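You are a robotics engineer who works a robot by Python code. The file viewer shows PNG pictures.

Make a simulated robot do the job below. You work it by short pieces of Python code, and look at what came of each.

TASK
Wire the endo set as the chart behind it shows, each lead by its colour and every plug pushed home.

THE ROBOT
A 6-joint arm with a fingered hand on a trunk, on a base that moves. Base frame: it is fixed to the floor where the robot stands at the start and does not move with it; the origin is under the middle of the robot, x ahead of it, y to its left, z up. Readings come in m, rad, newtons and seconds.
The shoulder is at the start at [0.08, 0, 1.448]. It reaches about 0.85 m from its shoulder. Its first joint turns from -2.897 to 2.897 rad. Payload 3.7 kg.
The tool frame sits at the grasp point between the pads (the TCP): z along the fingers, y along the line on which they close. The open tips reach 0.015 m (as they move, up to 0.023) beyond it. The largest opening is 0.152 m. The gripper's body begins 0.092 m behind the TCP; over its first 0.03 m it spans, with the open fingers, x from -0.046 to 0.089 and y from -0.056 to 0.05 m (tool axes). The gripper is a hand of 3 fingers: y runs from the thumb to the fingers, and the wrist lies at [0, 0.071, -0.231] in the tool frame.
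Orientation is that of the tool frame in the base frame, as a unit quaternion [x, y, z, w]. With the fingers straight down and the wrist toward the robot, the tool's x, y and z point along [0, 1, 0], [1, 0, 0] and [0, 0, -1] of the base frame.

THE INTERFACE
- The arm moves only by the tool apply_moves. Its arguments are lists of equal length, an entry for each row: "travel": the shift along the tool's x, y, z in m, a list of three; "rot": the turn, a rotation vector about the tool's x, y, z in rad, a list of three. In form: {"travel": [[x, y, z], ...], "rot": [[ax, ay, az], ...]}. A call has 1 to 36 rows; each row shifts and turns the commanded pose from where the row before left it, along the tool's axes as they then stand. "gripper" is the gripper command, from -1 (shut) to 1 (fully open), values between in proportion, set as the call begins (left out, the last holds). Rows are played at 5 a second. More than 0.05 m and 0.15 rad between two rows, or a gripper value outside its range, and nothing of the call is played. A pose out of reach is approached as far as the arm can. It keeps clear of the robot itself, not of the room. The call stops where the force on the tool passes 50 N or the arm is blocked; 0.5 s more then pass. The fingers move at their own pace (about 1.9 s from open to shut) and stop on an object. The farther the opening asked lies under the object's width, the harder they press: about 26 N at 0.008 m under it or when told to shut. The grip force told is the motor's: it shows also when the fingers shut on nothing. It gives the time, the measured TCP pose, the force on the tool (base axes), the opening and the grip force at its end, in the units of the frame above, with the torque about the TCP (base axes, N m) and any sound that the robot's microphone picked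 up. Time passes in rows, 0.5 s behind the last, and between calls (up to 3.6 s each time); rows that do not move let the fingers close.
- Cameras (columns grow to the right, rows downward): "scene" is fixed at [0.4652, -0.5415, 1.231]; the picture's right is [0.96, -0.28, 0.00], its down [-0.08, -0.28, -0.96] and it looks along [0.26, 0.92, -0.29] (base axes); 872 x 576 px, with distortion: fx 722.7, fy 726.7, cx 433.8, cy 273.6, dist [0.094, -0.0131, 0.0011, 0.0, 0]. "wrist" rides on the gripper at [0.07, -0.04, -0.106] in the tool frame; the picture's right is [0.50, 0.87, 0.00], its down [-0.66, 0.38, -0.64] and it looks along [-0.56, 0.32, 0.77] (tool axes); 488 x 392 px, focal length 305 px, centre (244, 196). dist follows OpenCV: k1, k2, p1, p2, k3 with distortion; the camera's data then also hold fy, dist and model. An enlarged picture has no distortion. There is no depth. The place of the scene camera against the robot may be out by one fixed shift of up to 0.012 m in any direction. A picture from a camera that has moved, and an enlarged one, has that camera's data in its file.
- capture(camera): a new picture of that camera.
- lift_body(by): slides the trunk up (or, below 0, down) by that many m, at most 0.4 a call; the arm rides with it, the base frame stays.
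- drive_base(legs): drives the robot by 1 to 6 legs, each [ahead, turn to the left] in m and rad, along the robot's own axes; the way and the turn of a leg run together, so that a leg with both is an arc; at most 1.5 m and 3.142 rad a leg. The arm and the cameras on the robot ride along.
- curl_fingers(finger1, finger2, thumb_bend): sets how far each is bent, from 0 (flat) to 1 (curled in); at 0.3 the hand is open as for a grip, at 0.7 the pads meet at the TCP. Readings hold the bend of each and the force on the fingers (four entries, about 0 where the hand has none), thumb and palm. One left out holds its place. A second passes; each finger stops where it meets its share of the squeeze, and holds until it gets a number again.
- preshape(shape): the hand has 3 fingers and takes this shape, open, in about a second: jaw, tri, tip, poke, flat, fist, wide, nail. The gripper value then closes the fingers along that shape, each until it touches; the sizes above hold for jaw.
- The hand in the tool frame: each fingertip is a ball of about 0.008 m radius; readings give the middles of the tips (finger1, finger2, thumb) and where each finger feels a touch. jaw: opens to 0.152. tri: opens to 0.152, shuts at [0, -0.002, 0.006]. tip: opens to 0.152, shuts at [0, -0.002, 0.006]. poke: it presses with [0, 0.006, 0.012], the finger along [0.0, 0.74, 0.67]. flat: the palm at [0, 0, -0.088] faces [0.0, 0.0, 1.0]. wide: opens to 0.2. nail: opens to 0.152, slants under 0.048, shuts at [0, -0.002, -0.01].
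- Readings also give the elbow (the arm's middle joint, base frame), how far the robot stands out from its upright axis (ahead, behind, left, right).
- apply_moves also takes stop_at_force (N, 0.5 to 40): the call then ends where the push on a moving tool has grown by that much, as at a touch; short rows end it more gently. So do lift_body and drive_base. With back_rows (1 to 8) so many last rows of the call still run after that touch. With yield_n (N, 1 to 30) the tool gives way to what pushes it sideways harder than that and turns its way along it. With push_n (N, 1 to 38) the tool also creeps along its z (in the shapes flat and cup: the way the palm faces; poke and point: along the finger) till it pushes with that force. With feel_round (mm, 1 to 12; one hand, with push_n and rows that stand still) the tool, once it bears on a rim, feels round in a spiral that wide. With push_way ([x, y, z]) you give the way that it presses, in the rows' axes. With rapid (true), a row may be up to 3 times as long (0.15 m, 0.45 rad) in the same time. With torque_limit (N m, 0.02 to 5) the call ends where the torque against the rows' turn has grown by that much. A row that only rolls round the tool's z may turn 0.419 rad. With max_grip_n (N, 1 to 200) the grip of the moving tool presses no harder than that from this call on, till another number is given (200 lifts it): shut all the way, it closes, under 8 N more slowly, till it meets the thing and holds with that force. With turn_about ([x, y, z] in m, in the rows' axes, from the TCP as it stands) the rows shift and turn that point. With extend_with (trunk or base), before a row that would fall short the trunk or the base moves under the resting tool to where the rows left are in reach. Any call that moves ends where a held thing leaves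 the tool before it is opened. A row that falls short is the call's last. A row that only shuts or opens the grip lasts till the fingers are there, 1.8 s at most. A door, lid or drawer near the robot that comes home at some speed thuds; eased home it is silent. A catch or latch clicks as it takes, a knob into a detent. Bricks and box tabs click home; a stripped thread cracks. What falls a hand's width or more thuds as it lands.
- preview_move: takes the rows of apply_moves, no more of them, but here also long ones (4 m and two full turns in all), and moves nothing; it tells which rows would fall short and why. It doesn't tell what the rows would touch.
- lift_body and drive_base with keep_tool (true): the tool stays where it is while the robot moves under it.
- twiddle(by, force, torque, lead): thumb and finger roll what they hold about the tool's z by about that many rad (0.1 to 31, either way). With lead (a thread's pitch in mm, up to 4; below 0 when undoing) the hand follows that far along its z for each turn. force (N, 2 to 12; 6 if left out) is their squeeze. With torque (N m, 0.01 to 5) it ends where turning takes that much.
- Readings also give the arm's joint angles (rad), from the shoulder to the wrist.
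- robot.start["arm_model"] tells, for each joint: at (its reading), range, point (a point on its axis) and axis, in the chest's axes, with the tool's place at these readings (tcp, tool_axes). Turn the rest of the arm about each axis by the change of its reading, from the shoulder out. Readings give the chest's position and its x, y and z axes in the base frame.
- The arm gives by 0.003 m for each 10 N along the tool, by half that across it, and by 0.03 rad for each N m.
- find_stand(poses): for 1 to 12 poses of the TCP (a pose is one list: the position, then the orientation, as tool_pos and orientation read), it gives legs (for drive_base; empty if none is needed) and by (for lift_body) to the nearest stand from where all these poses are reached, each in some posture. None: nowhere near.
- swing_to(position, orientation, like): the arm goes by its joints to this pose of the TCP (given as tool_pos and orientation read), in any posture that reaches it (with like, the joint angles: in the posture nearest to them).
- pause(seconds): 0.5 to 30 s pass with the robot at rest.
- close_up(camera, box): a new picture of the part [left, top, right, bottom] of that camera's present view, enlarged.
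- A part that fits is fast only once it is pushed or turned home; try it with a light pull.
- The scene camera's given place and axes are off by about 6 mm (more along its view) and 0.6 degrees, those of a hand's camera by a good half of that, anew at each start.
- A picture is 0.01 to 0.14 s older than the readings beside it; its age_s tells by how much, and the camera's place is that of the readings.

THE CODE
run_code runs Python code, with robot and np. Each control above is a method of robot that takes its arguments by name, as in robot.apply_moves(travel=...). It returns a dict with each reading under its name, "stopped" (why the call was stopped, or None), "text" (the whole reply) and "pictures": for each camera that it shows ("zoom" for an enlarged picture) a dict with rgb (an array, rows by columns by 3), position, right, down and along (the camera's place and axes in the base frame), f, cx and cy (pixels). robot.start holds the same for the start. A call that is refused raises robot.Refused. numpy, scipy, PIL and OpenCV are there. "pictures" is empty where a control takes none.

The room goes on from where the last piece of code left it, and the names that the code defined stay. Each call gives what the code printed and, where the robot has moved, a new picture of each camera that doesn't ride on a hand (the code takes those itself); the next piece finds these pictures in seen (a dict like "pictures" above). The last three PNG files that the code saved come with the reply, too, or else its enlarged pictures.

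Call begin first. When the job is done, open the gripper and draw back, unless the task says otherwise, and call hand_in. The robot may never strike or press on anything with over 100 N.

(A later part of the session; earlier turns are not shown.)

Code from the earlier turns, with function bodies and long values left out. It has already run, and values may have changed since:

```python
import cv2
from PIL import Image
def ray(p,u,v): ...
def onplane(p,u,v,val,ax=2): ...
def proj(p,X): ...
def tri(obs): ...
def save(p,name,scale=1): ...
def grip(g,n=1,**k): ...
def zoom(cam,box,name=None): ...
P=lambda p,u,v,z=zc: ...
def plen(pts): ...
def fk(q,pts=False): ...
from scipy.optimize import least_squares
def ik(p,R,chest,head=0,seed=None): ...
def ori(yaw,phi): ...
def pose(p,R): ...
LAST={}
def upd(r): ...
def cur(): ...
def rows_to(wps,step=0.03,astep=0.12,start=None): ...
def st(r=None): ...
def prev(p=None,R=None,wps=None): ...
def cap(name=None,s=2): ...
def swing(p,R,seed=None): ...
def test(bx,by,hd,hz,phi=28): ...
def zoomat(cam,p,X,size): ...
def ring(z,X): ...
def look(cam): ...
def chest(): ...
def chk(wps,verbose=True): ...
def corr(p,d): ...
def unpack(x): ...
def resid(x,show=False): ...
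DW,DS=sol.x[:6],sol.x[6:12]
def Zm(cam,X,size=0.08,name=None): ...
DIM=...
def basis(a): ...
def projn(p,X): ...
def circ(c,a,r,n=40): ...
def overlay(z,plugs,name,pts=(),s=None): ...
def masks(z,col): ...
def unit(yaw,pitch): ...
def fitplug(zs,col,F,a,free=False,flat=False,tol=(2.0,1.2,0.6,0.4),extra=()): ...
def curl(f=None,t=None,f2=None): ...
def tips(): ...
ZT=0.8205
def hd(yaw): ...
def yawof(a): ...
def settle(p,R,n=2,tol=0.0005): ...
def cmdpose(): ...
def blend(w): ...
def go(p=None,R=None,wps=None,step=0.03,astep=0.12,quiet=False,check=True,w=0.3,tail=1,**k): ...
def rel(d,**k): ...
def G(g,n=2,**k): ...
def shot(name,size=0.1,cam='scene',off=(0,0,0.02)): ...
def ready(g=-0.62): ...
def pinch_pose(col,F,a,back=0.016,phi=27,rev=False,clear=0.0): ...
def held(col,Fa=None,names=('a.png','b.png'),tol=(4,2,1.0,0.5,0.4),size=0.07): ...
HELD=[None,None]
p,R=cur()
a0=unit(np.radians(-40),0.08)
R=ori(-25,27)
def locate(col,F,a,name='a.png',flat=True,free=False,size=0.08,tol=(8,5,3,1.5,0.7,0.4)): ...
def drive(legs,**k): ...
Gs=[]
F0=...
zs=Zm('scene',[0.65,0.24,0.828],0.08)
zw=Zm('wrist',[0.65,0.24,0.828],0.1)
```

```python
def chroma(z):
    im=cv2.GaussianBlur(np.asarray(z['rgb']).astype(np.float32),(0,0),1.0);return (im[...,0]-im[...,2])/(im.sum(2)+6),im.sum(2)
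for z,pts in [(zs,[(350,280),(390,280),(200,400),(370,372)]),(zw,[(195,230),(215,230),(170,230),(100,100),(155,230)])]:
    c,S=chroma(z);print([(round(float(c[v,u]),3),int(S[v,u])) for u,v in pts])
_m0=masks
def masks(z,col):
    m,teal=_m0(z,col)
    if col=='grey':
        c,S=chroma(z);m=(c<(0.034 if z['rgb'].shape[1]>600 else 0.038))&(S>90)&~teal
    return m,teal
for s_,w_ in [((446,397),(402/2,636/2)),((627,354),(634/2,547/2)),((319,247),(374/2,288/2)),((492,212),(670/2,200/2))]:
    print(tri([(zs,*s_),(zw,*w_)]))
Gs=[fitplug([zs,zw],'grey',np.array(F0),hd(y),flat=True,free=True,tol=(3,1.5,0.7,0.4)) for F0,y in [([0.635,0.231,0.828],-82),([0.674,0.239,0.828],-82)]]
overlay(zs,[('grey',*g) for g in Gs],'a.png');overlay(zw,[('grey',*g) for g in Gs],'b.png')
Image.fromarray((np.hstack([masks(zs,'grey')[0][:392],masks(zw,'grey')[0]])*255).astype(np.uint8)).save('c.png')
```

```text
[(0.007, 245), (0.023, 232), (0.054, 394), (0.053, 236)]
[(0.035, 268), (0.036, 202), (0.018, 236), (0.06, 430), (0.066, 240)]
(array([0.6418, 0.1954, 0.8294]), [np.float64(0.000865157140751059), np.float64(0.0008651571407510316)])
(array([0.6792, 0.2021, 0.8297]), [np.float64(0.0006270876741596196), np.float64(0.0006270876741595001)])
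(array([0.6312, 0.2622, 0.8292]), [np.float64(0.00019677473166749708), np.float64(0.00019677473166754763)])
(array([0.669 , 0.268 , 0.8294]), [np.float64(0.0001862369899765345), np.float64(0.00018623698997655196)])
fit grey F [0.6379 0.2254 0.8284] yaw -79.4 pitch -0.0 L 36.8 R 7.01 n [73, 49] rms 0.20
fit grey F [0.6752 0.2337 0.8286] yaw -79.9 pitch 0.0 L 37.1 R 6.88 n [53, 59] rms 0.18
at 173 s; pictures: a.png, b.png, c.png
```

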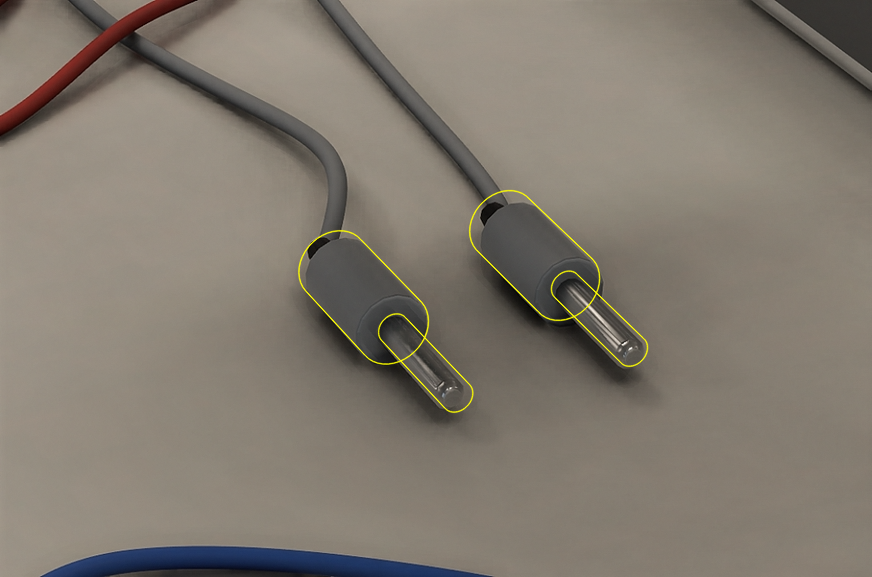

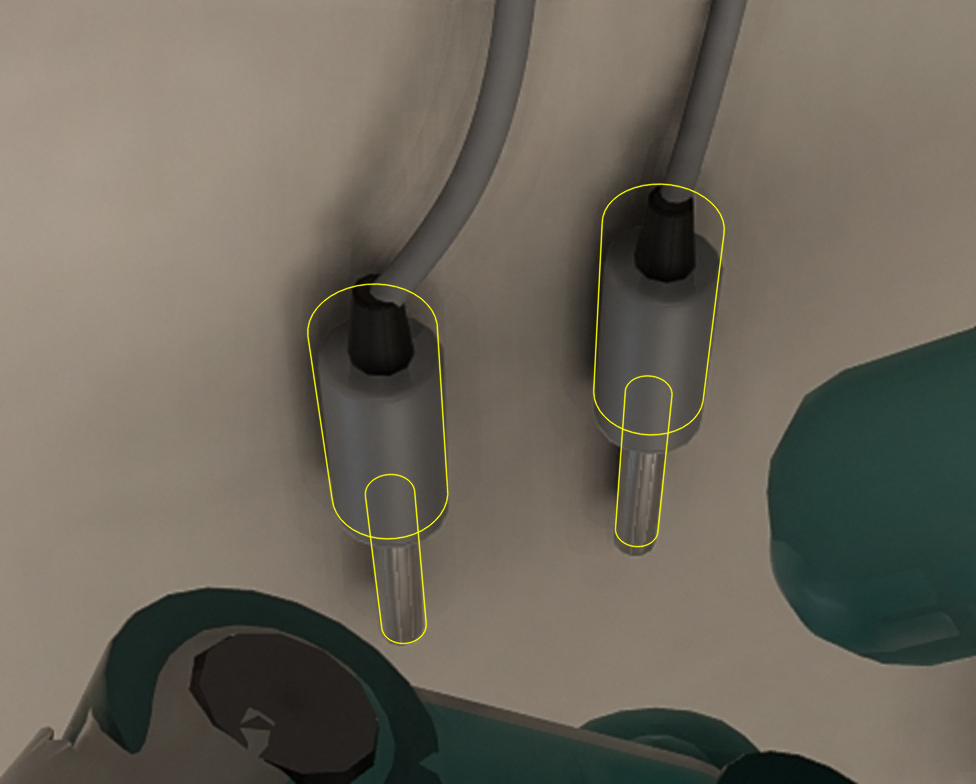

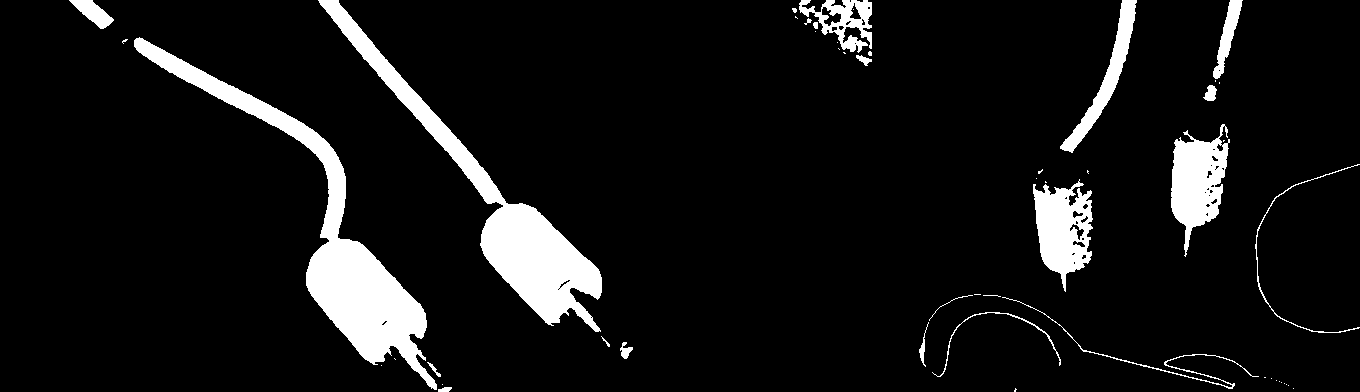

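```python
DIM['grey'].update(L=0.0275,R=0.0074,pl=0.030)
def masks(z,col):
    m,teal=_m0(z,col)
    if col=='grey':
        c,S=chroma(z);m=(c<(0.036 if z['rgb'].shape[1]>600 else 0.048))&(S>90)&~teal
    return m,teal
from scipy.spatial import ConvexHull
def edges(z,col):
    m,teal=masks(z,col);m=cv2.morphologyEx(m.astype(np.uint8),cv2.MORPH_OPEN,np.ones((5,5)))
    cs,_=cv2.findContours(m,cv2.RETR_EXTERNAL,cv2.CHAIN_APPROX_NONE);P=np.concatenate([c[:,0] for c in cs])
    bad=cv2.dilate(teal.astype(np.uint8),np.ones((9,9)));H,W=m.shape
    return P[(bad[P[:,1],P[:,0]]==0)&(P[:,0]>2)&(P[:,1]>2)&(P[:,0]<W-3)&(P[:,1]<H-3)][::2]+0.5,m
def sdist(col,F,a,z,P):
    D=DIM[col];Q=projn(z,np.r_[circ(F,a,D['R'],48),circ(F-a*D['L'],a,D['R'],48)])
    eq=ConvexHull(Q).equations;sc=z['f']/((F-z['position'])@z['along'])
    return ((P@eq[:,:2].T+eq[:,2]).max(1)+0.5)/sc*1000
def fitflat(z,col,F,a,search=0.008,dy=20):
    D=DIM[col];zc=ZT+D['R']+0.0005;P,m=edges(z,col);mf=m.astype(np.float32)
    def Fa(x):
        a=hd(x[2]);return np.array([x[0],x[1],zc])+a*D['L']/2,a
    c=np.array(F)-np.array(a)*D['L']/2;best=None
    for yaw in yawof(a)+np.arange(-dy,dy+1,5):
        F1,a1=Fa([c[0],c[1],yaw]);Q=projn(z,np.r_[circ(F1,a1,D['R']),circ(F1-a1*D['L'],a1,D['R'])])
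        c0=projn(z,F1-a1*D['L']/2)[0];h=int(np.abs(Q-c0).max()+12);K=np.zeros((2*h+1,2*h+1),np.float32)
        cv2.fillConvexPoly(K,cv2.convexHull((Q-c0+h).astype(np.int32)),1.0)
        K=2*K-cv2.dilate(K,np.ones((15,15)));Sc=cv2.filter2D(mf,-1,K,borderType=cv2.BORDER_CONSTANT)
        sc=z['f']/((F1-z['position'])@z['along']);vv,uu=np.mgrid[:Sc.shape[0],:Sc.shape[1]]
        Sc[np.hypot(uu-c0[0],vv-c0[1])>search*sc]=-1e9;v,u=np.unravel_index(Sc.argmax(),Sc.shape)
        if best is None or Sc[v,u]>best[0]: best=(Sc[v,u],u+.5,v+.5,yaw)
    X=onplane(z,best[1],best[2],zc);x=np.array([X[0],X[1],best[3]])
    for t in (1.5,0.8,0.4):
        Ps=P[np.abs(sdist(col,*Fa(x),z,P))<t]
        o=least_squares(lambda x:sdist(col,*Fa(x),z,Ps),x,x_scale=[1e-3,1e-3,2],loss='soft_l1',f_scale=0.15);x=o.x
    F,a=Fa(x);print('flat',col,F,'yaw %.1f n %d rms %.2f'%(x[2],len(Ps),np.sqrt(np.mean(o.fun**2))));return F,a
for F0 in ([0.637,0.225,0.828],[0.675,0.232,0.828]):
    g=fitflat(zs,'grey',F0,hd(-81));g=fitflat(zw,'grey',F0,hd(-81))
G1=fitflat(zs,'grey',[0.637,0.225,0.828],hd(-81))
GAP={'blue':-0.74,'red':-0.71,'grey':-0.70}
def pinch_pose(col,F,a,back=0.016,phi=27,rev=False):
    yaw=yawof(a)+(180 if rev else 0);R=ori(yaw,phi)
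    yy=(DIM[col]['R']+0.005)*np.tan(np.pi/6)
    c=F-hd(yawof(a))*back;c=np.array([c[0],c[1],ZT+0.0098])
    return c-R@np.array([0,yy,-0.008])-[0,0,0.0022],R
def hover(col,F,a,h=0.03,**k):
    pg,Rg=pinch_pose(col,F,a,**k);go(pg+[0,0,h],Rg,quiet=True);return pg,Rg
ready(GAP['grey'])
pg,Rg=hover('grey',*G1);print(pg)
zw=Zm('wrist',G1[0],0.07);g=fitflat(zw,'grey',*G1,search=0.004,dy=5);overlay(zw,[('grey',*g)],'a.png')
```

```text
flat grey [0.6374 0.2246 0.8284] yaw -80.7 n 131 rms 0.14
flat grey [0.6382 0.2232 0.8284] yaw -80.7 n 109 rms 0.21
flat grey [0.6751 0.231  0.8284] yaw -80.8 n 131 rms 0.12
flat grey [0.6764 0.2291 0.8284] yaw -80.0 n 98 rms 0.20
flat grey [0.6374 0.2246 0.8284] yaw -80.7 n 131 rms 0.14
grip -0.7 0.0219 [0.72, 0.72, 0.56] [[0.0146, 0.0078, -0.0113], [-0.0136, 0.0076, -0.0109], [-0.0004, -0.0198, -0.0108]] ff [0.0, 0.0, 0.0, 0.0, 0.0, 0.0] gf 0.0 F [-0.3, -0.1, -0.2] []
curl [0.7, 0.7, 1.0] [[0.0172, 0.0095, -0.0097], [-0.017, 0.0098, -0.0103], [0.0008, 0.029, -0.042]] ff [0.0, 0.1, 0.0, 0.1, 0.1, 0.0] gf 0.0 F [-0.1, 0.2, 0.6] []
[0.6343 0.2431 0.8177]
flat grey [0.6376 0.222  0.8284] yaw -81.6 n 189 rms 0.16
at 181 s; pictures: scene, a.png
```

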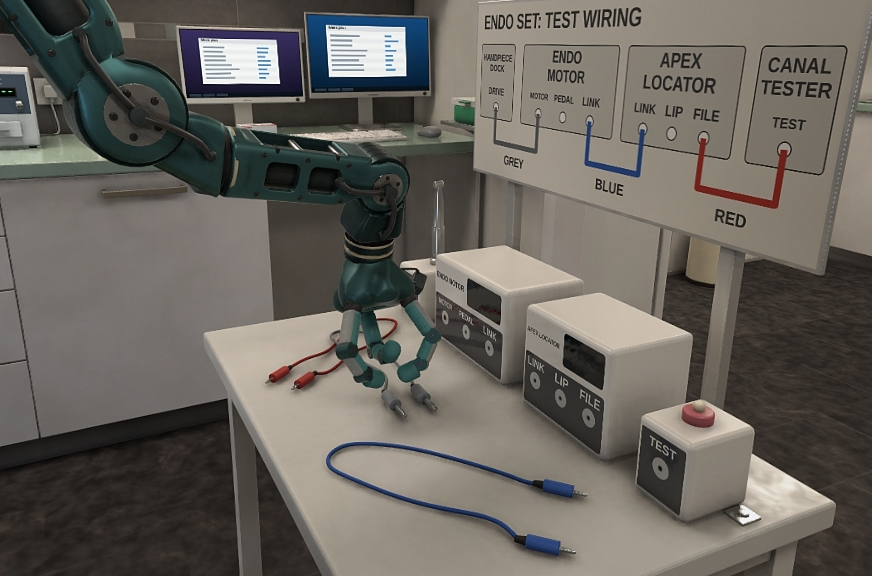

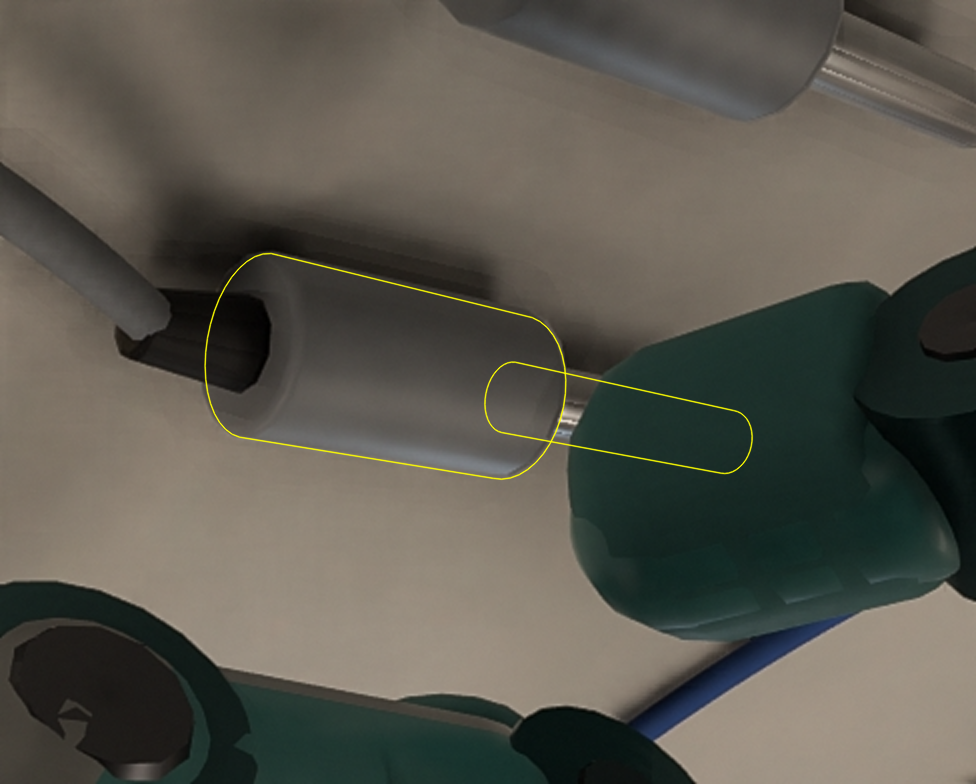

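```python
def descend(pg,Rg):
    go(pg+[0,0,0.012],Rg,step=0.008,quiet=True)
    r=go(pg-[0,0,0.003],Rg,step=0.0012,stop_at_force=2.5,quiet=True);print('down z',cur()[0][2],'expected',pg[2]-0.0008,'tips z',tips()[:2,2]);return r
def pinch(up=0.002,lift=0.02):
    rel([0,0,up],quiet=True);curl(0.82)
    r=rel([0,0,lift],step=0.003,quiet=True);print('lifted',r['fingertips'][:2],r['finger forces'][:2],r.get('touch'));return r
pg,Rg=pinch_pose('grey',(g[0]+G1[0])/2,G1[1],back=0.015)
descend(pg,Rg);Zm('scene',G1[0],0.08,'a.png')
pinch();Zm('scene',G1[0]+[0,0,0.02],0.08,'b.png');_=Zm('wrist',G1[0]+[0,0,0.02],0.07,'c.png')
```

```text
['touch: [[0.039, 0.0167, -0.0084], -, -]', "stopped in row 12: the force on the tool changed by as much as was asked; the commanded pose now lies on the row's line, as far along as the tool got"]
t 185.2 p [0.6342, 0.2405, 0.82] yaw -80.6 phi 27.1 roll 0.2 F [-0.5, -0.5, 1.5] ff [1.5, 0.0, 0.1, 0.0, 0.0] stop: True {}
down z 0.82 expected 0.8169217647447895 tips z [0.833  0.8336]
curl [0.69, 0.69, 1.0] [[0.0117, 0.0071, 0.0006], [-0.013, 0.0064, 0.0013], [0.0002, 0.0306, -0.0405]] ff [11.2, 13.2, 0.1, 0.0, 0.1, 0.0] gf 12.6 F [-1.8, 3.6, 16.0] ['touch: [[0.0082, 0.006, 0.0038], [-0.0074, 0.0053, 0.0037], -]']
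lifted [[0.0116, 0.007, 0.0042], [-0.0121, 0.0069, 0.0035]] [7.9, 7.9] [[0.0071, 0.007, 0.0053], [-0.0069, 0.0062, 0.0047], None]
at 189 s; pictures: scene, a.png, b.png, c.png
```

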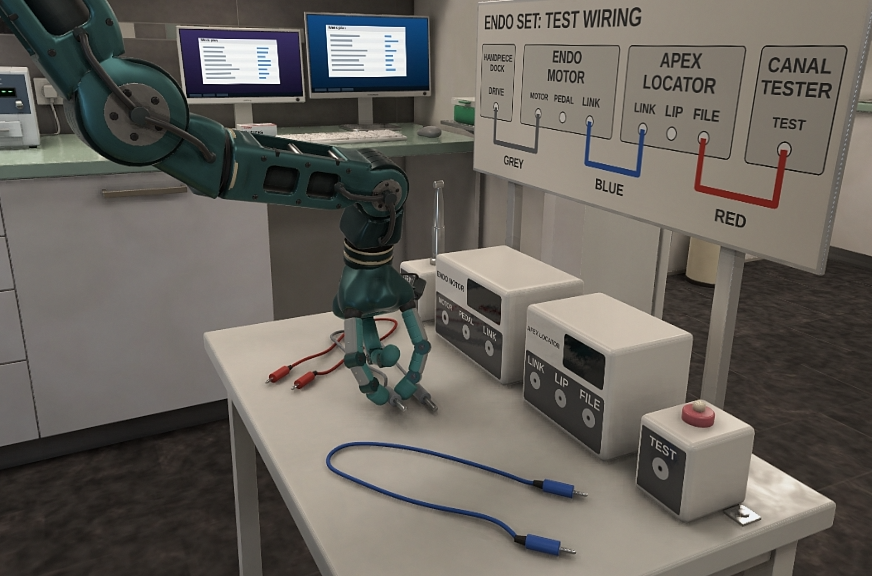

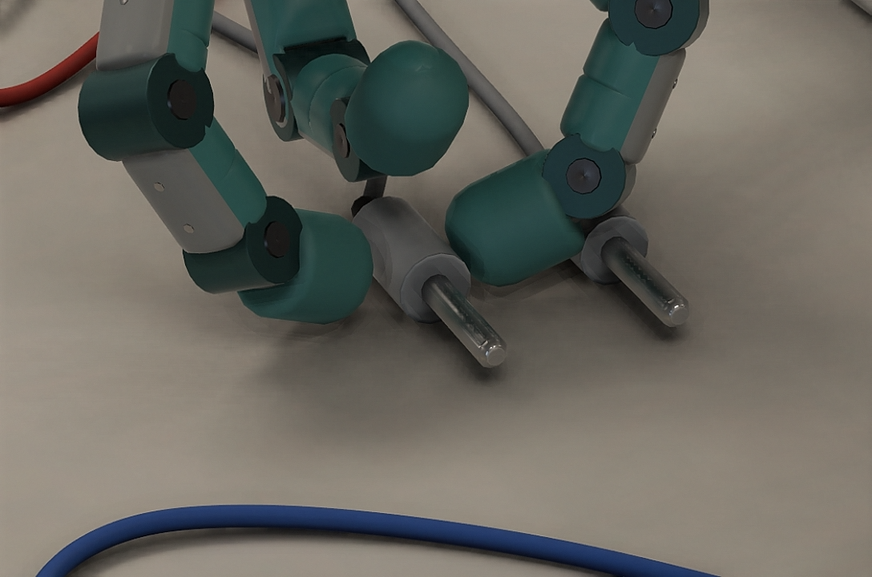

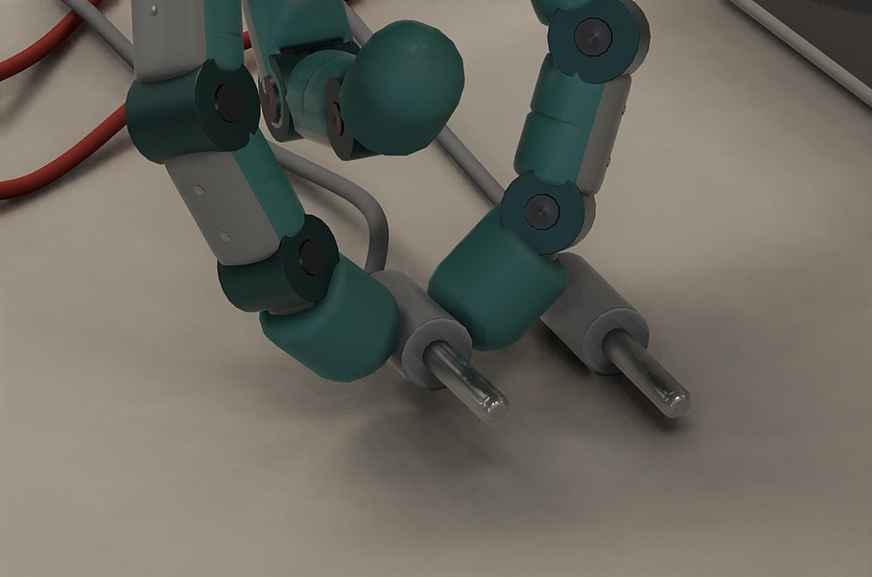

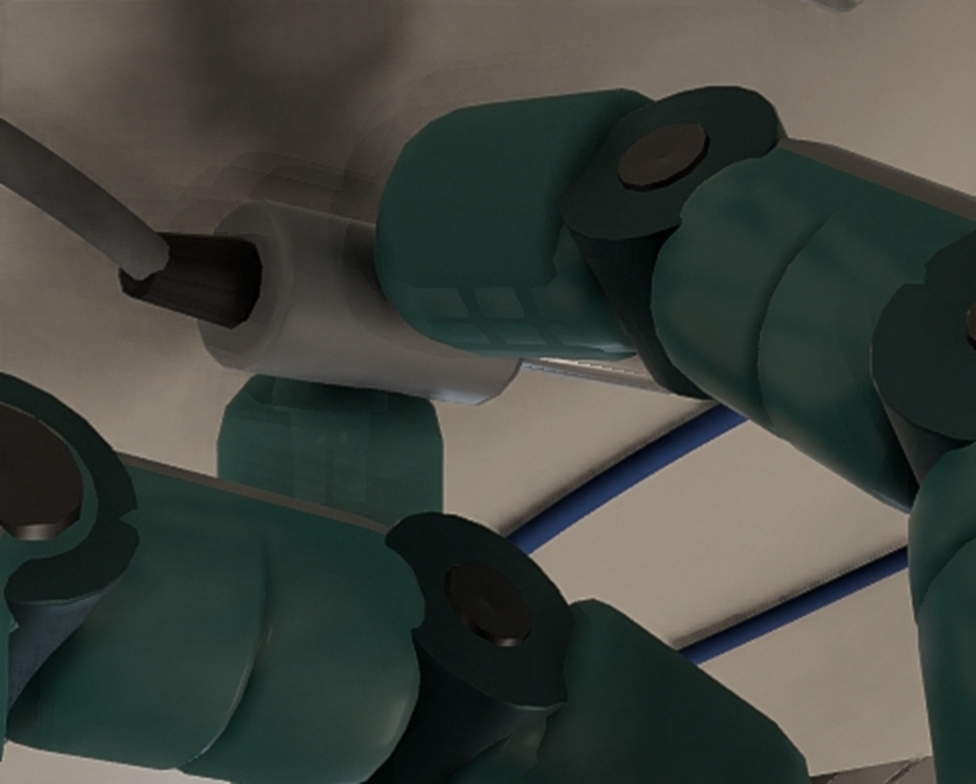

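```python
def putdown(xy,yaw,phi=27,z=None,rise=0.04):
    R=ori(yaw,phi);p,_=cmdpose()
    go([xy[0],xy[1],p[2] if z is None else z],R,step=0.012,astep=0.07,quiet=True)
    go([xy[0],xy[1],0.840],R,step=0.008,quiet=True)
    go([xy[0],xy[1],0.822],R,step=0.0012,stop_at_force=2,quiet=True)
    rel([0,0,0.001],quiet=True);curl(0.61);rel([0,0,rise],step=0.01,quiet=True)
putdown([0.578,0.243],-100)
go([0.57,0.30,0.90],ori(-100,30))
zs=Zm('scene',[0.52,0.335,0.828],0.08,'a.png')
_=Zm('scene',[0.60,0.38,0.828],0.2,'b.png');cap('c.png')
```

```text
['touch: [[0.0067, 0.0056, 0.0049], [-0.0074, 0.0061, 0.0053], -]', "stopped in row 9: the force on the tool changed by as much as was asked; the commanded pose now lies on the row's line, as far along as the tool got"]
t 193.2 p [0.577, 0.2436, 0.8335] yaw -100.1 phi 26.8 roll 0.1 F [0.3, -0.5, 1.5] ff [8.2, 8.3, 0.0, 0.0, 0.1] stop: True {}
curl [0.61, 0.61, 1.0] [[0.0229, 0.0123, 0.0051], [-0.0229, 0.012, 0.0041], [-0.0011, 0.0296, -0.0438]] ff [0.0, 0.0, 0.0, 0.1, 0.1, 0.0] gf 0.2 F [0.0, 0.0, -0.3] []
t 197.2 p [0.5712, 0.3011, 0.8984] yaw -99.8 phi 30.3 roll -0.1 F [-0.5, 0.1, 0.1] ff [0.0, 0.0, 0.1, 0.0, 0.1] stop: False {}
at 197 s; pictures: scene, a.png, b.png, c.png
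```

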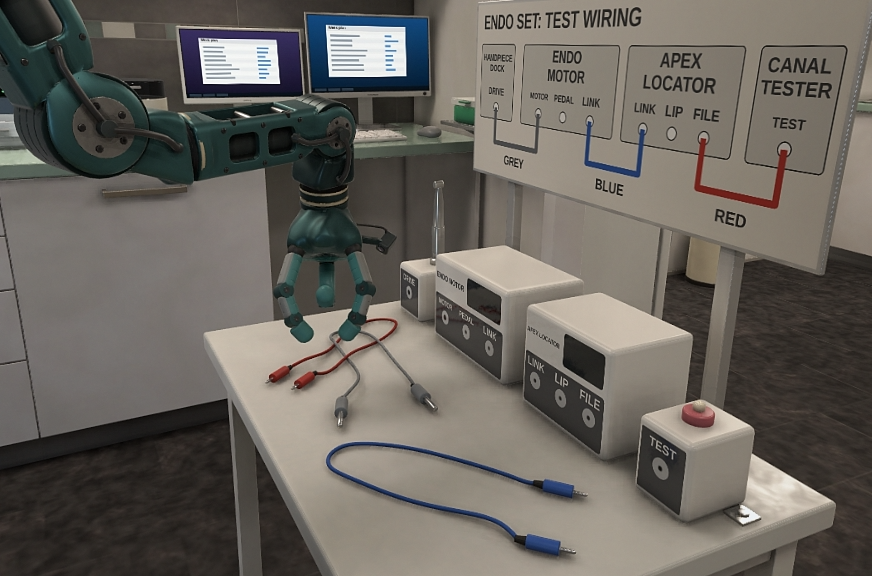

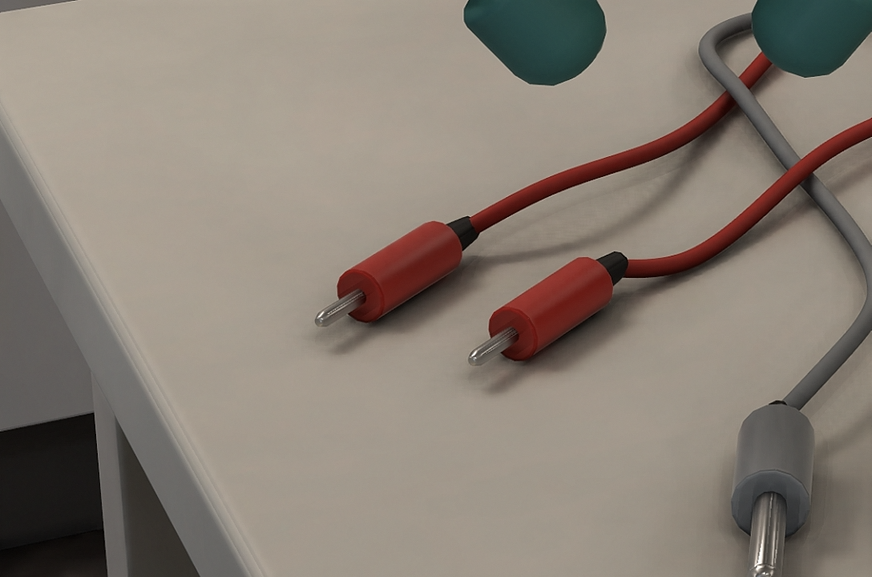

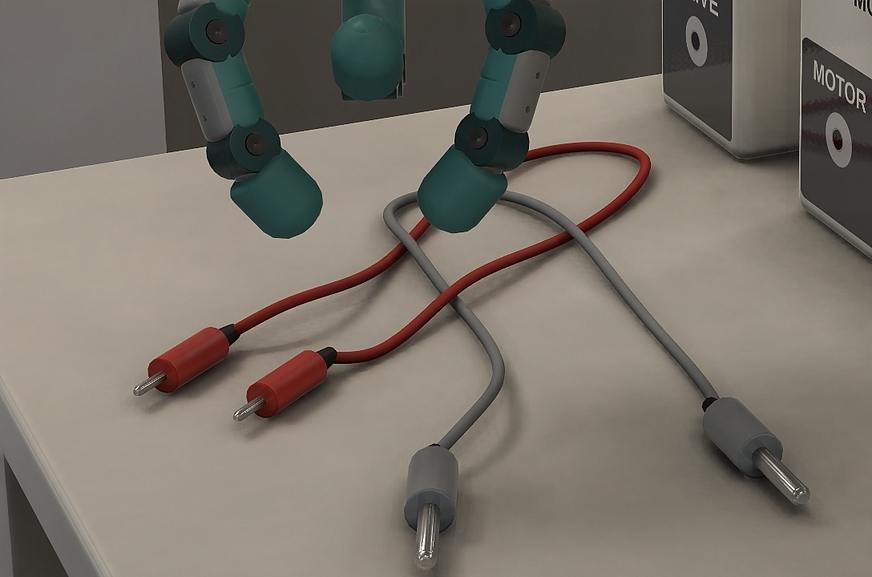

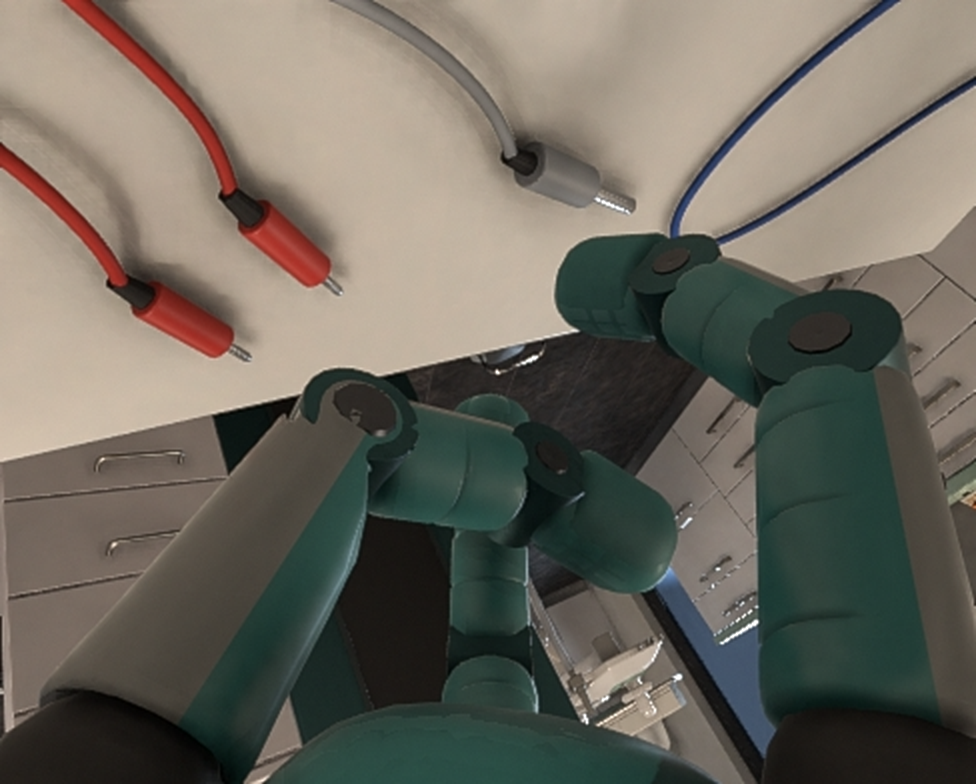

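```python
DIM['red']=dict(DIM['blue']);GAP['red']=GAP['blue']
R1=fitflat(zs,'red',[0.503,0.345,0.827],hd(-133),search=0.012);R2=fitflat(zs,'red',[0.531,0.318,0.827],hd(-133),search=0.012)
overlay(zs,[('red',*R1),('red',*R2)],'a.png')
ready(GAP['red'])
pg,Rg=hover('red',*R2);st();print(LAST['joint angles'])
zw=Zm('wrist',R2[0],0.07);g=fitflat(zw,'red',*R2,search=0.004,dy=5);overlay(zw,[('red',*g)],'b.png')
```

```text
flat red [0.505  0.3381 0.8268] yaw -132.6 n 136 rms 0.12
flat red [0.5338 0.3119 0.8268] yaw -132.4 n 126 rms 0.14
grip -0.74 0.0203 [0.71, 0.71, 0.57] [[0.0149, 0.0094, -0.0102], [-0.0151, 0.0085, -0.0095], [-0.0005, -0.0187, -0.0101]] ff [0.0, 0.0, 0.0, 0.0, 0.0, 0.0] gf 0.0 F [-0.3, -0.5, 0.5] []
curl [0.71, 0.71, 1.0] [[0.0163, 0.0086, -0.01], [-0.0161, 0.0094, -0.01], [0.0001, 0.0288, -0.0421]] ff [0.0, 0.0, 0.1, 0.1, 0.0, 0.1] gf 0.1 F [0.2, -0.3, 0.6] []
t 205.4 p [0.546, 0.3257, 0.8485] yaw -132.4 phi 27.2 roll -0.1 F [-0.1, 0.7, -0.3] ff [0.0, 0.0, 0.0, 0.0, 0.1] stop: None {}
[-0.318, 0.281, 0.0, 1.155, 0.075, -1.225, 2.81]
flat red [0.5329 0.3088 0.8268] yaw -132.3 n 184 rms 0.14
at 205 s; pictures: scene, a.png, b.png
```

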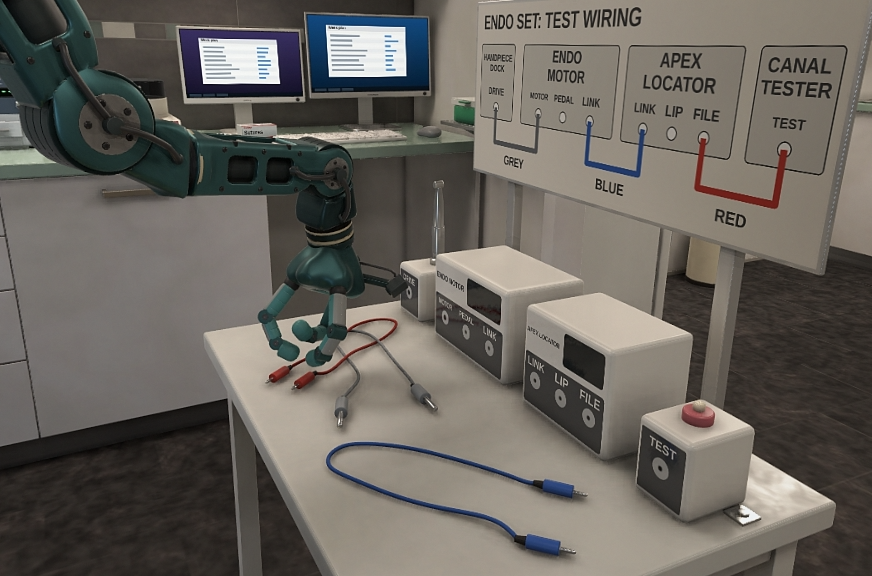

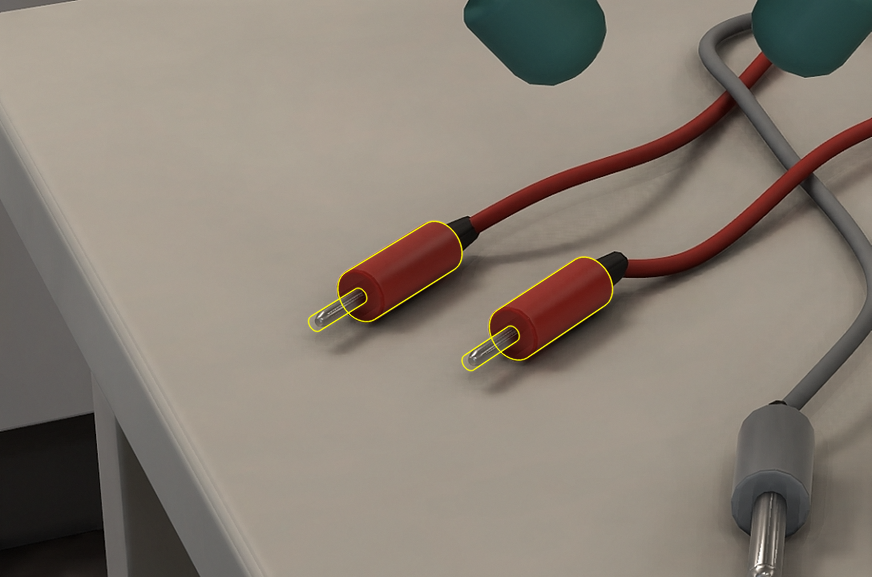

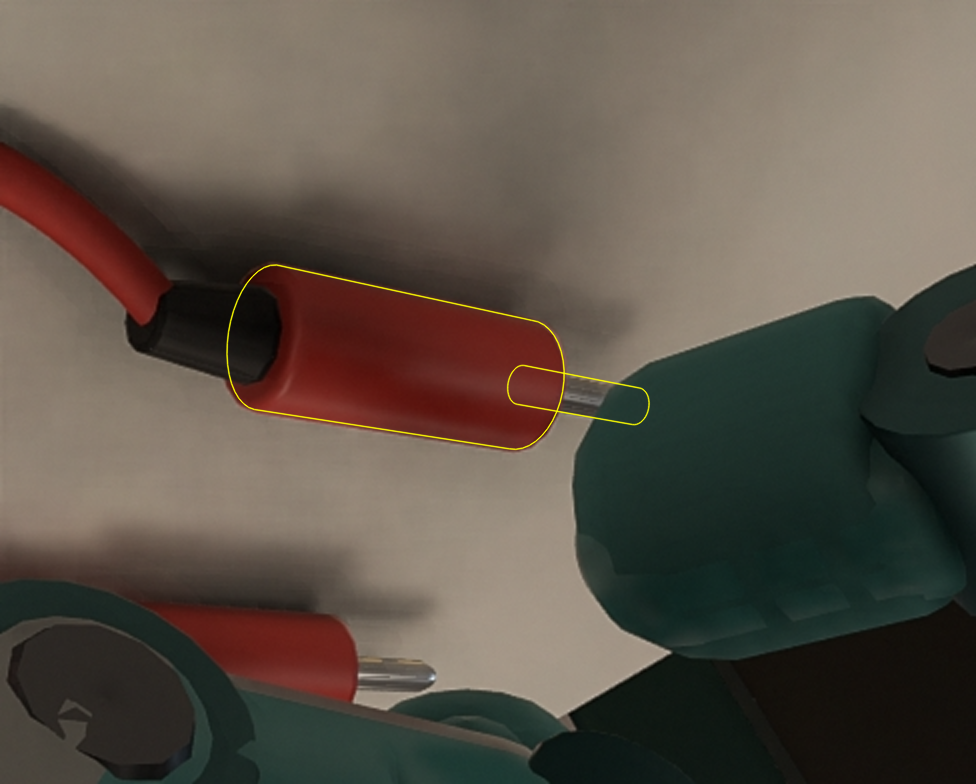

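```python
pg,Rg=pinch_pose('red',(g[0]+R2[0])/2,R2[1],back=0.015)
descend(pg,Rg)
r=pinch(up=0.003);Zm('scene',R2[0]+[0,0,0.02],0.08,'a.png')
if min(r['finger forces'][:2])>3:
    p,R=cmdpose()
    go([0.555,0.33,0.88],ori(-125,27),step=0.01)
    go([0.60,0.30,0.88],ori(-100,27),step=0.012,astep=0.07)
    go([0.642,0.285,0.87],ori(-85,27),step=0.012,astep=0.07)
    _=Zm('scene',[0.60,0.38,0.828],0.2,'b.png')
```

```text
['touch: [[0.0128, 0.002, -0.002], -, -]', "stopped in row 13: the force on the tool changed by as much as was asked; the commanded pose now lies on the row's line, as far along as the tool got"]
t 209.5 p [0.5449, 0.3227, 0.8173] yaw -132.4 phi 27.2 roll -0.1 F [-0.4, -0.4, 0.1] ff [0.6, 0.2, 0.0, 0.1, 0.0] stop: True {}
down z 0.8173 expected 0.8173411432043641 tips z [0.8301 0.8305]
curl [0.7, 0.7, 1.0] [[0.0107, 0.0062, 0.0013], [-0.0107, 0.0058, 0.0014], [0.0001, 0.0288, -0.0421]] ff [18.9, 17.8, 0.1, 0.0, 0.0, 0.1] gf 18.1 F [-0.4, 0.6, 23.6] ['touch: [[0.0083, 0.0039, 0.0086], [-0.0079, 0.0038, 0.0073], -]']
lifted [[0.0097, 0.0056, 0.0047], [-0.0096, 0.0062, 0.0043]] [5.7, 5.6] [[0.0057, 0.0056, 0.0079], [-0.0051, 0.0053, 0.0073], None]
['touch: [[0.0045, 0.0052, 0.0069], [-0.0054, 0.0054, 0.006], -]']
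t 214.9 p [0.5548, 0.3296, 0.8801] yaw -124.9 phi 27.0 roll 0.1 F [0.0, 0.3, 0.7] ff [5.6, 5.6, 0.0, 0.0, 0.0] stop: False {}
['touch: [[0.0051, 0.005, 0.0072], [-0.0054, 0.0055, 0.0071], -]']
t 216.6 p [0.6004, 0.299, 0.8793] yaw -100.0 phi 27.0 roll 0.2 F [-0.1, 0.3, -0.5] ff [5.6, 5.6, 0.1, 0.0, 0.1] stop: False {}
['touch: [[0.0047, 0.0054, 0.0066], [-0.0048, 0.005, 0.0074], -]']
t 217.7 p [0.6408, 0.2845, 0.87] yaw -85.0 phi 27.1 roll -0.0 F [0.1, -0.7, -0.3] ff [5.6, 5.7, 0.1, 0.0, 0.1] stop: False {}
at 218 s; pictures: scene, a.png, b.png
```

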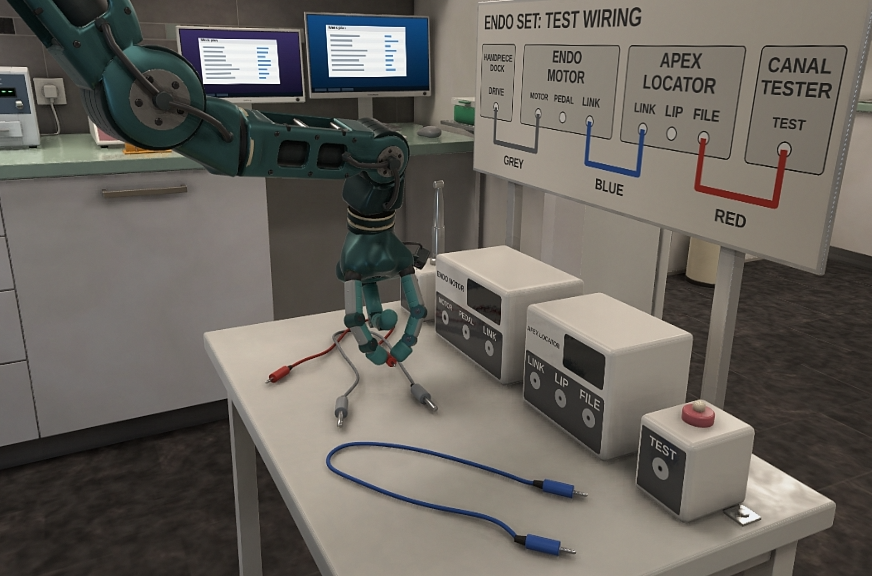

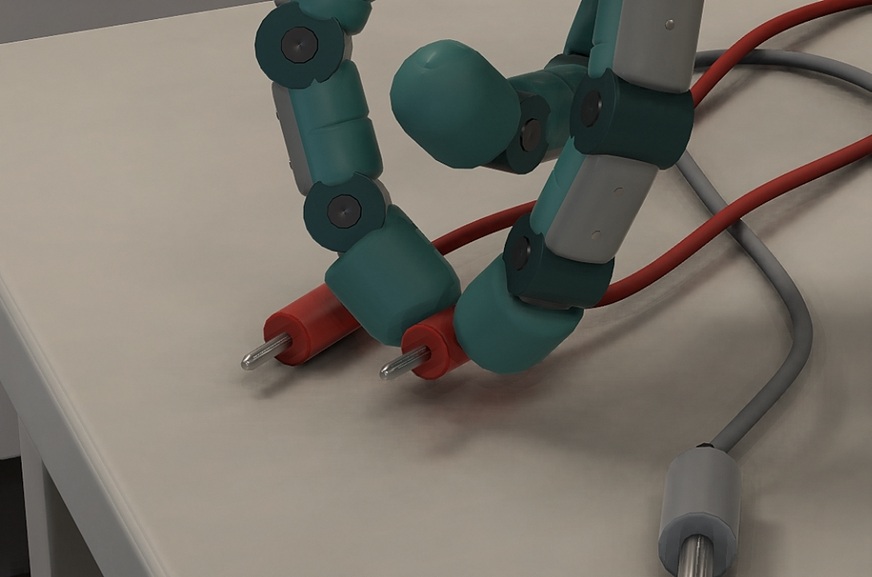

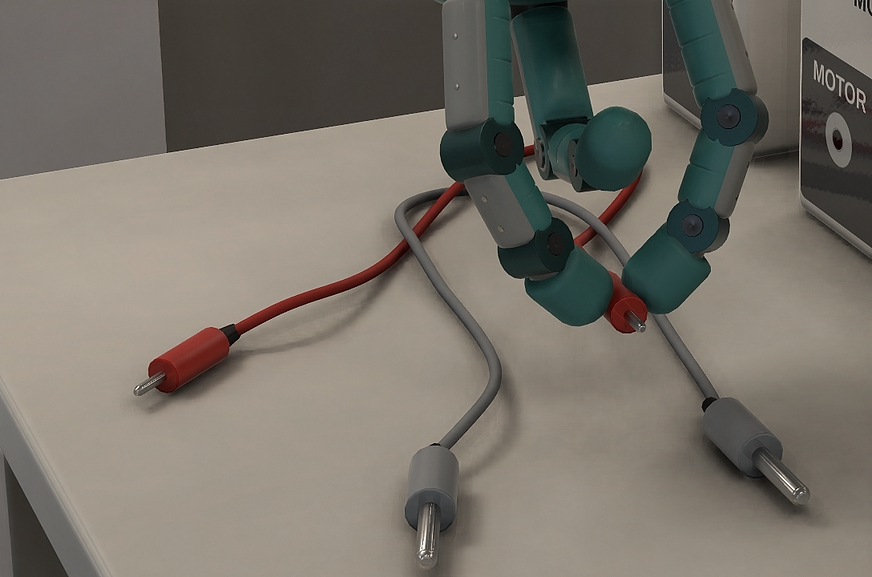

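```python
putdown([0.633,0.285],-90)
go([0.60,0.25,0.91],ori(-60,32))
go([0.62,0.16,0.92],ori(-30,35))
zs=Zm('scene',[0.60,0.38,0.828],0.2,'b.png')
def topview(name='top.png',box=(0.40,0.86,-0.10,0.60),s=1300,z=0.823):
    p=corr(robot.capture(camera='scene')['pictures']['scene'],DS)
    zz=corr(zoom('scene',[190,240,720,590-14]),DS)
    xs=np.arange(box[1],box[0],-1/s);ys=np.arange(box[3],box[2],-1/s)
    X,Y=np.meshgrid(xs,ys,indexing='ij');P=projn(zz,np.c_[X.ravel(),Y.ravel(),np.full(X.size,z)]).reshape(*X.shape,2).astype(np.float32)
    im=cv2.remap(np.asarray(zz['rgb']).astype(np.uint8),P[...,0]-.5,P[...,1]-.5,cv2.INTER_LINEAR)
    for x in np.arange(np.ceil(box[0]*20)/20,box[1],0.05):
        v=int((box[1]-x)*s);cv2.line(im,(0,v),(im.shape[1],v),(90,140,90),1);cv2.putText(im,'%.2f'%x,(2,v-2),0,0.4,(255,255,0))
    for y in np.arange(np.ceil(box[2]*20)/20,box[3],0.05):
        u=int((box[3]-y)*s);cv2.line(im,(u,0),(u,im.shape[0]),(90,140,90),1);cv2.putText(im,'%.2f'%y,(u+2,12),0,0.4,(255,255,0))
    Image.fromarray(im).save(name)
topview()
```

```text
['touch: [[0.004, 0.0062, 0.0082], [-0.0054, 0.006, 0.0082], -]', "stopped in row 9: the force on the tool changed by as much as was asked; the commanded pose now lies on the row's line, as far along as the tool got"]
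t 222.1 p [0.6322, 0.2862, 0.833] yaw -89.8 phi 27.2 roll -0.1 F [1.0, -0.6, 0.8] ff [6.6, 6.3, 0.1, 0.0, 0.1] stop: True {}
curl [0.61, 0.61, 1.0] [[0.023, 0.0128, 0.0058], [-0.0221, 0.0128, 0.0063], [0.0003, 0.0295, -0.0416]] ff [0.0, 0.0, 0.1, 0.0, 0.0, 0.0] gf 0.0 F [0.1, 0.0, -0.2] []
t 226.7 p [0.6001, 0.2508, 0.9096] yaw -60.0 phi 32.0 roll 0.1 F [-0.5, -0.9, 0.1] ff [0.1, 0.0, 0.0, 0.1, 0.0] stop: False {}
t 228.2 p [0.6182, 0.1594, 0.9187] yaw -30.4 phi 34.8 roll 0.2 F [0.0, -0.7, 0.7] ff [0.0, 0.0, 0.0, 0.0, 0.0] stop: False {}
at 228 s; pictures: scene, b.png, top.png
```

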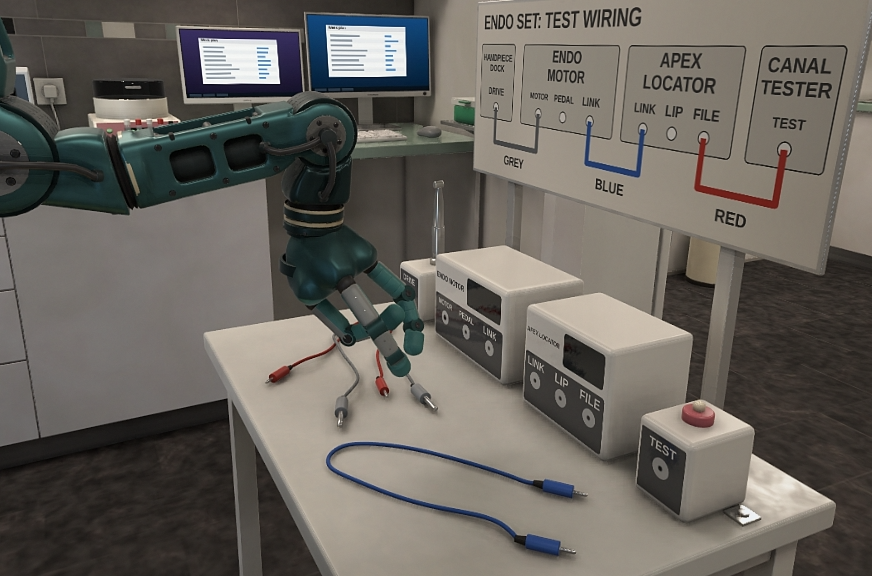

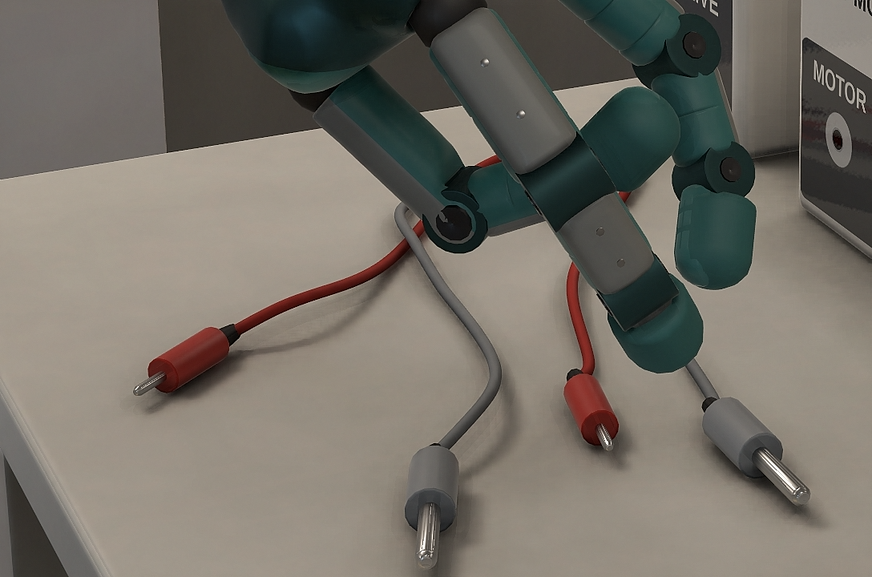

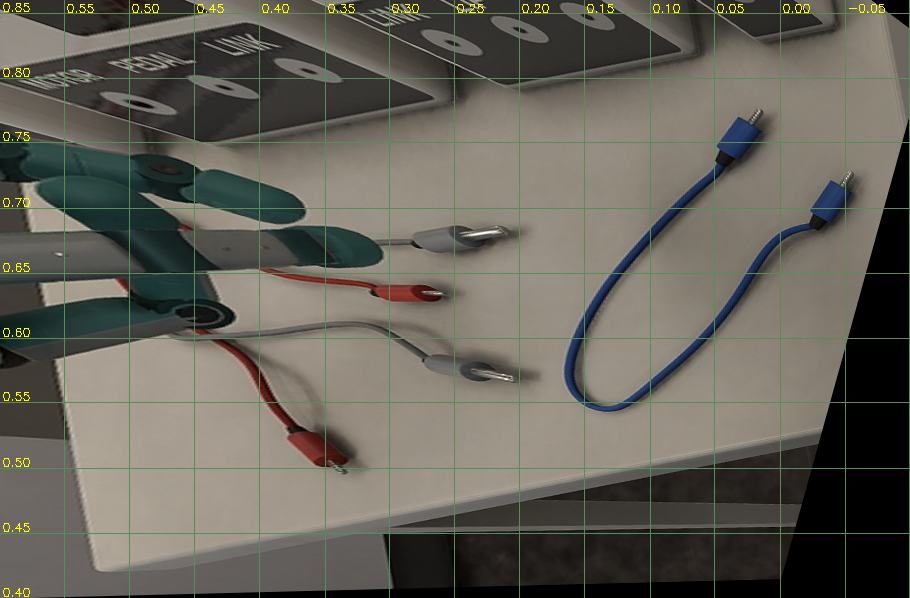

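```python
def pick(col,F0,yaw,back=0.015,up=0.0,rev=False,search=0.012,dy=20,phi=27,lift=0.02,hz=0.89,doready=True,scene=True):
    Fa=(np.array([F0[0],F0[1],0.827]),hd(yaw))
    if scene:
        zs=Zm('scene',Fa[0],0.08);Fa=fitflat(zs,col,*Fa,search=search,dy=dy);overlay(zs,[(col,*Fa)],'a.png')
    if doready: ready(GAP[col])
    pg,Rg=pinch_pose(col,*Fa,back=back,rev=rev,phi=phi)
    go([pg[0],pg[1],hz],ori(yawof(Fa[1])+180*rev,max(phi,30)),quiet=True)
    go(pg+[0,0,0.03],Rg,quiet=True,step=0.02)
    zw=Zm('wrist',Fa[0]-Fa[1]*0.008,0.07);g=fitflat(zw,col,*Fa,search=0.005,dy=5)
    print('diff',g[0]-Fa[0])
    if np.linalg.norm(g[0]-Fa[0])>0.006 or abs(yawof(g[1])-yawof(Fa[1]))>6:
        overlay(zw,[(col,*g)],'b.png');raise Exception('views disagree')
    pg,Rg=pinch_pose(col,(g[0]+Fa[0])/2,g[1]+Fa[1],back=back,rev=rev,phi=phi)
    descend(pg,Rg);r=pinch(up=up,lift=lift)
    if min(r['finger forces'][:2])<3: raise Exception('not held')
    return r
pick('grey',[0.574,0.226],-100)
go(wps=[([0.565,0.265,0.90],ori(-105,30)),([0.515,0.31,0.90],ori(-112,30)),([0.48,0.37,0.90],ori(-105,30)),([0.472,0.43,0.89],ori(-88,28))],step=0.012,astep=0.07)
_=Zm('scene',[0.56,0.42,0.84],0.2,'b.png');cap('c.png')
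```

```text
flat grey [0.5729 0.2228 0.8284] yaw -102.1 n 116 rms 0.13
grip -0.7 0.0231 [0.7, 0.7, 0.56] [[0.0164, 0.0104, -0.0102], [-0.0173, 0.0098, -0.0101], [-0.0004, -0.0202, -0.0099]] ff [0.0, 0.1, 0.1, 0.1, 0.0, 0.0] gf 0.0 F [-1.1, 0.4, 0.8] []
curl [0.7, 0.7, 1.0] [[0.0164, 0.0104, -0.0102], [-0.0173, 0.0098, -0.0101], [0.0001, 0.0276, -0.0424]] ff [0.0, 0.1, 0.0, 0.0, 0.0, 0.1] gf 0.2 F [-1.0, -0.1, 0.5] []
flat grey [0.573  0.2202 0.8284] yaw -102.2 n 189 rms 0.14
diff [ 0.     -0.0026  0.    ]
['touch: [-, [-0.0149, 0.0032, -0.0016], -]', "stopped in row 14: the force on the tool changed by as much as was asked; the commanded pose now lies on the row's line, as far along as the tool got"]
t 243.0 p [0.5767, 0.2386, 0.8166] yaw -102.3 phi 27.2 roll 0.0 F [0.4, -0.3, 0.9] ff [0.0, 0.5, 0.0, 0.1, 0.0] stop: True {}
down z 0.8166 expected 0.8169217647447895 tips z [0.8304 0.8301]
curl [0.72, 0.69, 1.0] [[0.0092, 0.006, -0.0041], [-0.016, 0.0087, -0.0044], [-0.0006, 0.0294, -0.0417]] ff [26.4, 6.7, 0.0, 0.0, 0.0, 0.1] gf 16.8 F [1.7, -2.8, 19.7] ['touch: [[0.0064, 0.0005, 0.0028], [-0.0101, 0.0084, -0.0024], -]']
lifted [[0.0042, 0.0029, 0.0043], [-0.0195, 0.0112, -0.0034]] [8.1, 7.7] [[-0.0009, 0.0049, 0.0032], [-0.0123, 0.0122, 0.0035], None]
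['touch: [[-0.0013, 0.0051, 0.0039], [-0.0131, 0.0116, 0.0039], -]']
t 252.8 p [0.471, 0.4307, 0.8892] yaw -87.9 phi 27.8 roll -0.2 F [-0.4, -0.4, 0.1] ff [7.8, 7.7, 0.1, 0.0, 0.0] stop: False {}
at 253 s; pictures: scene, a.png, b.png, c.png
```

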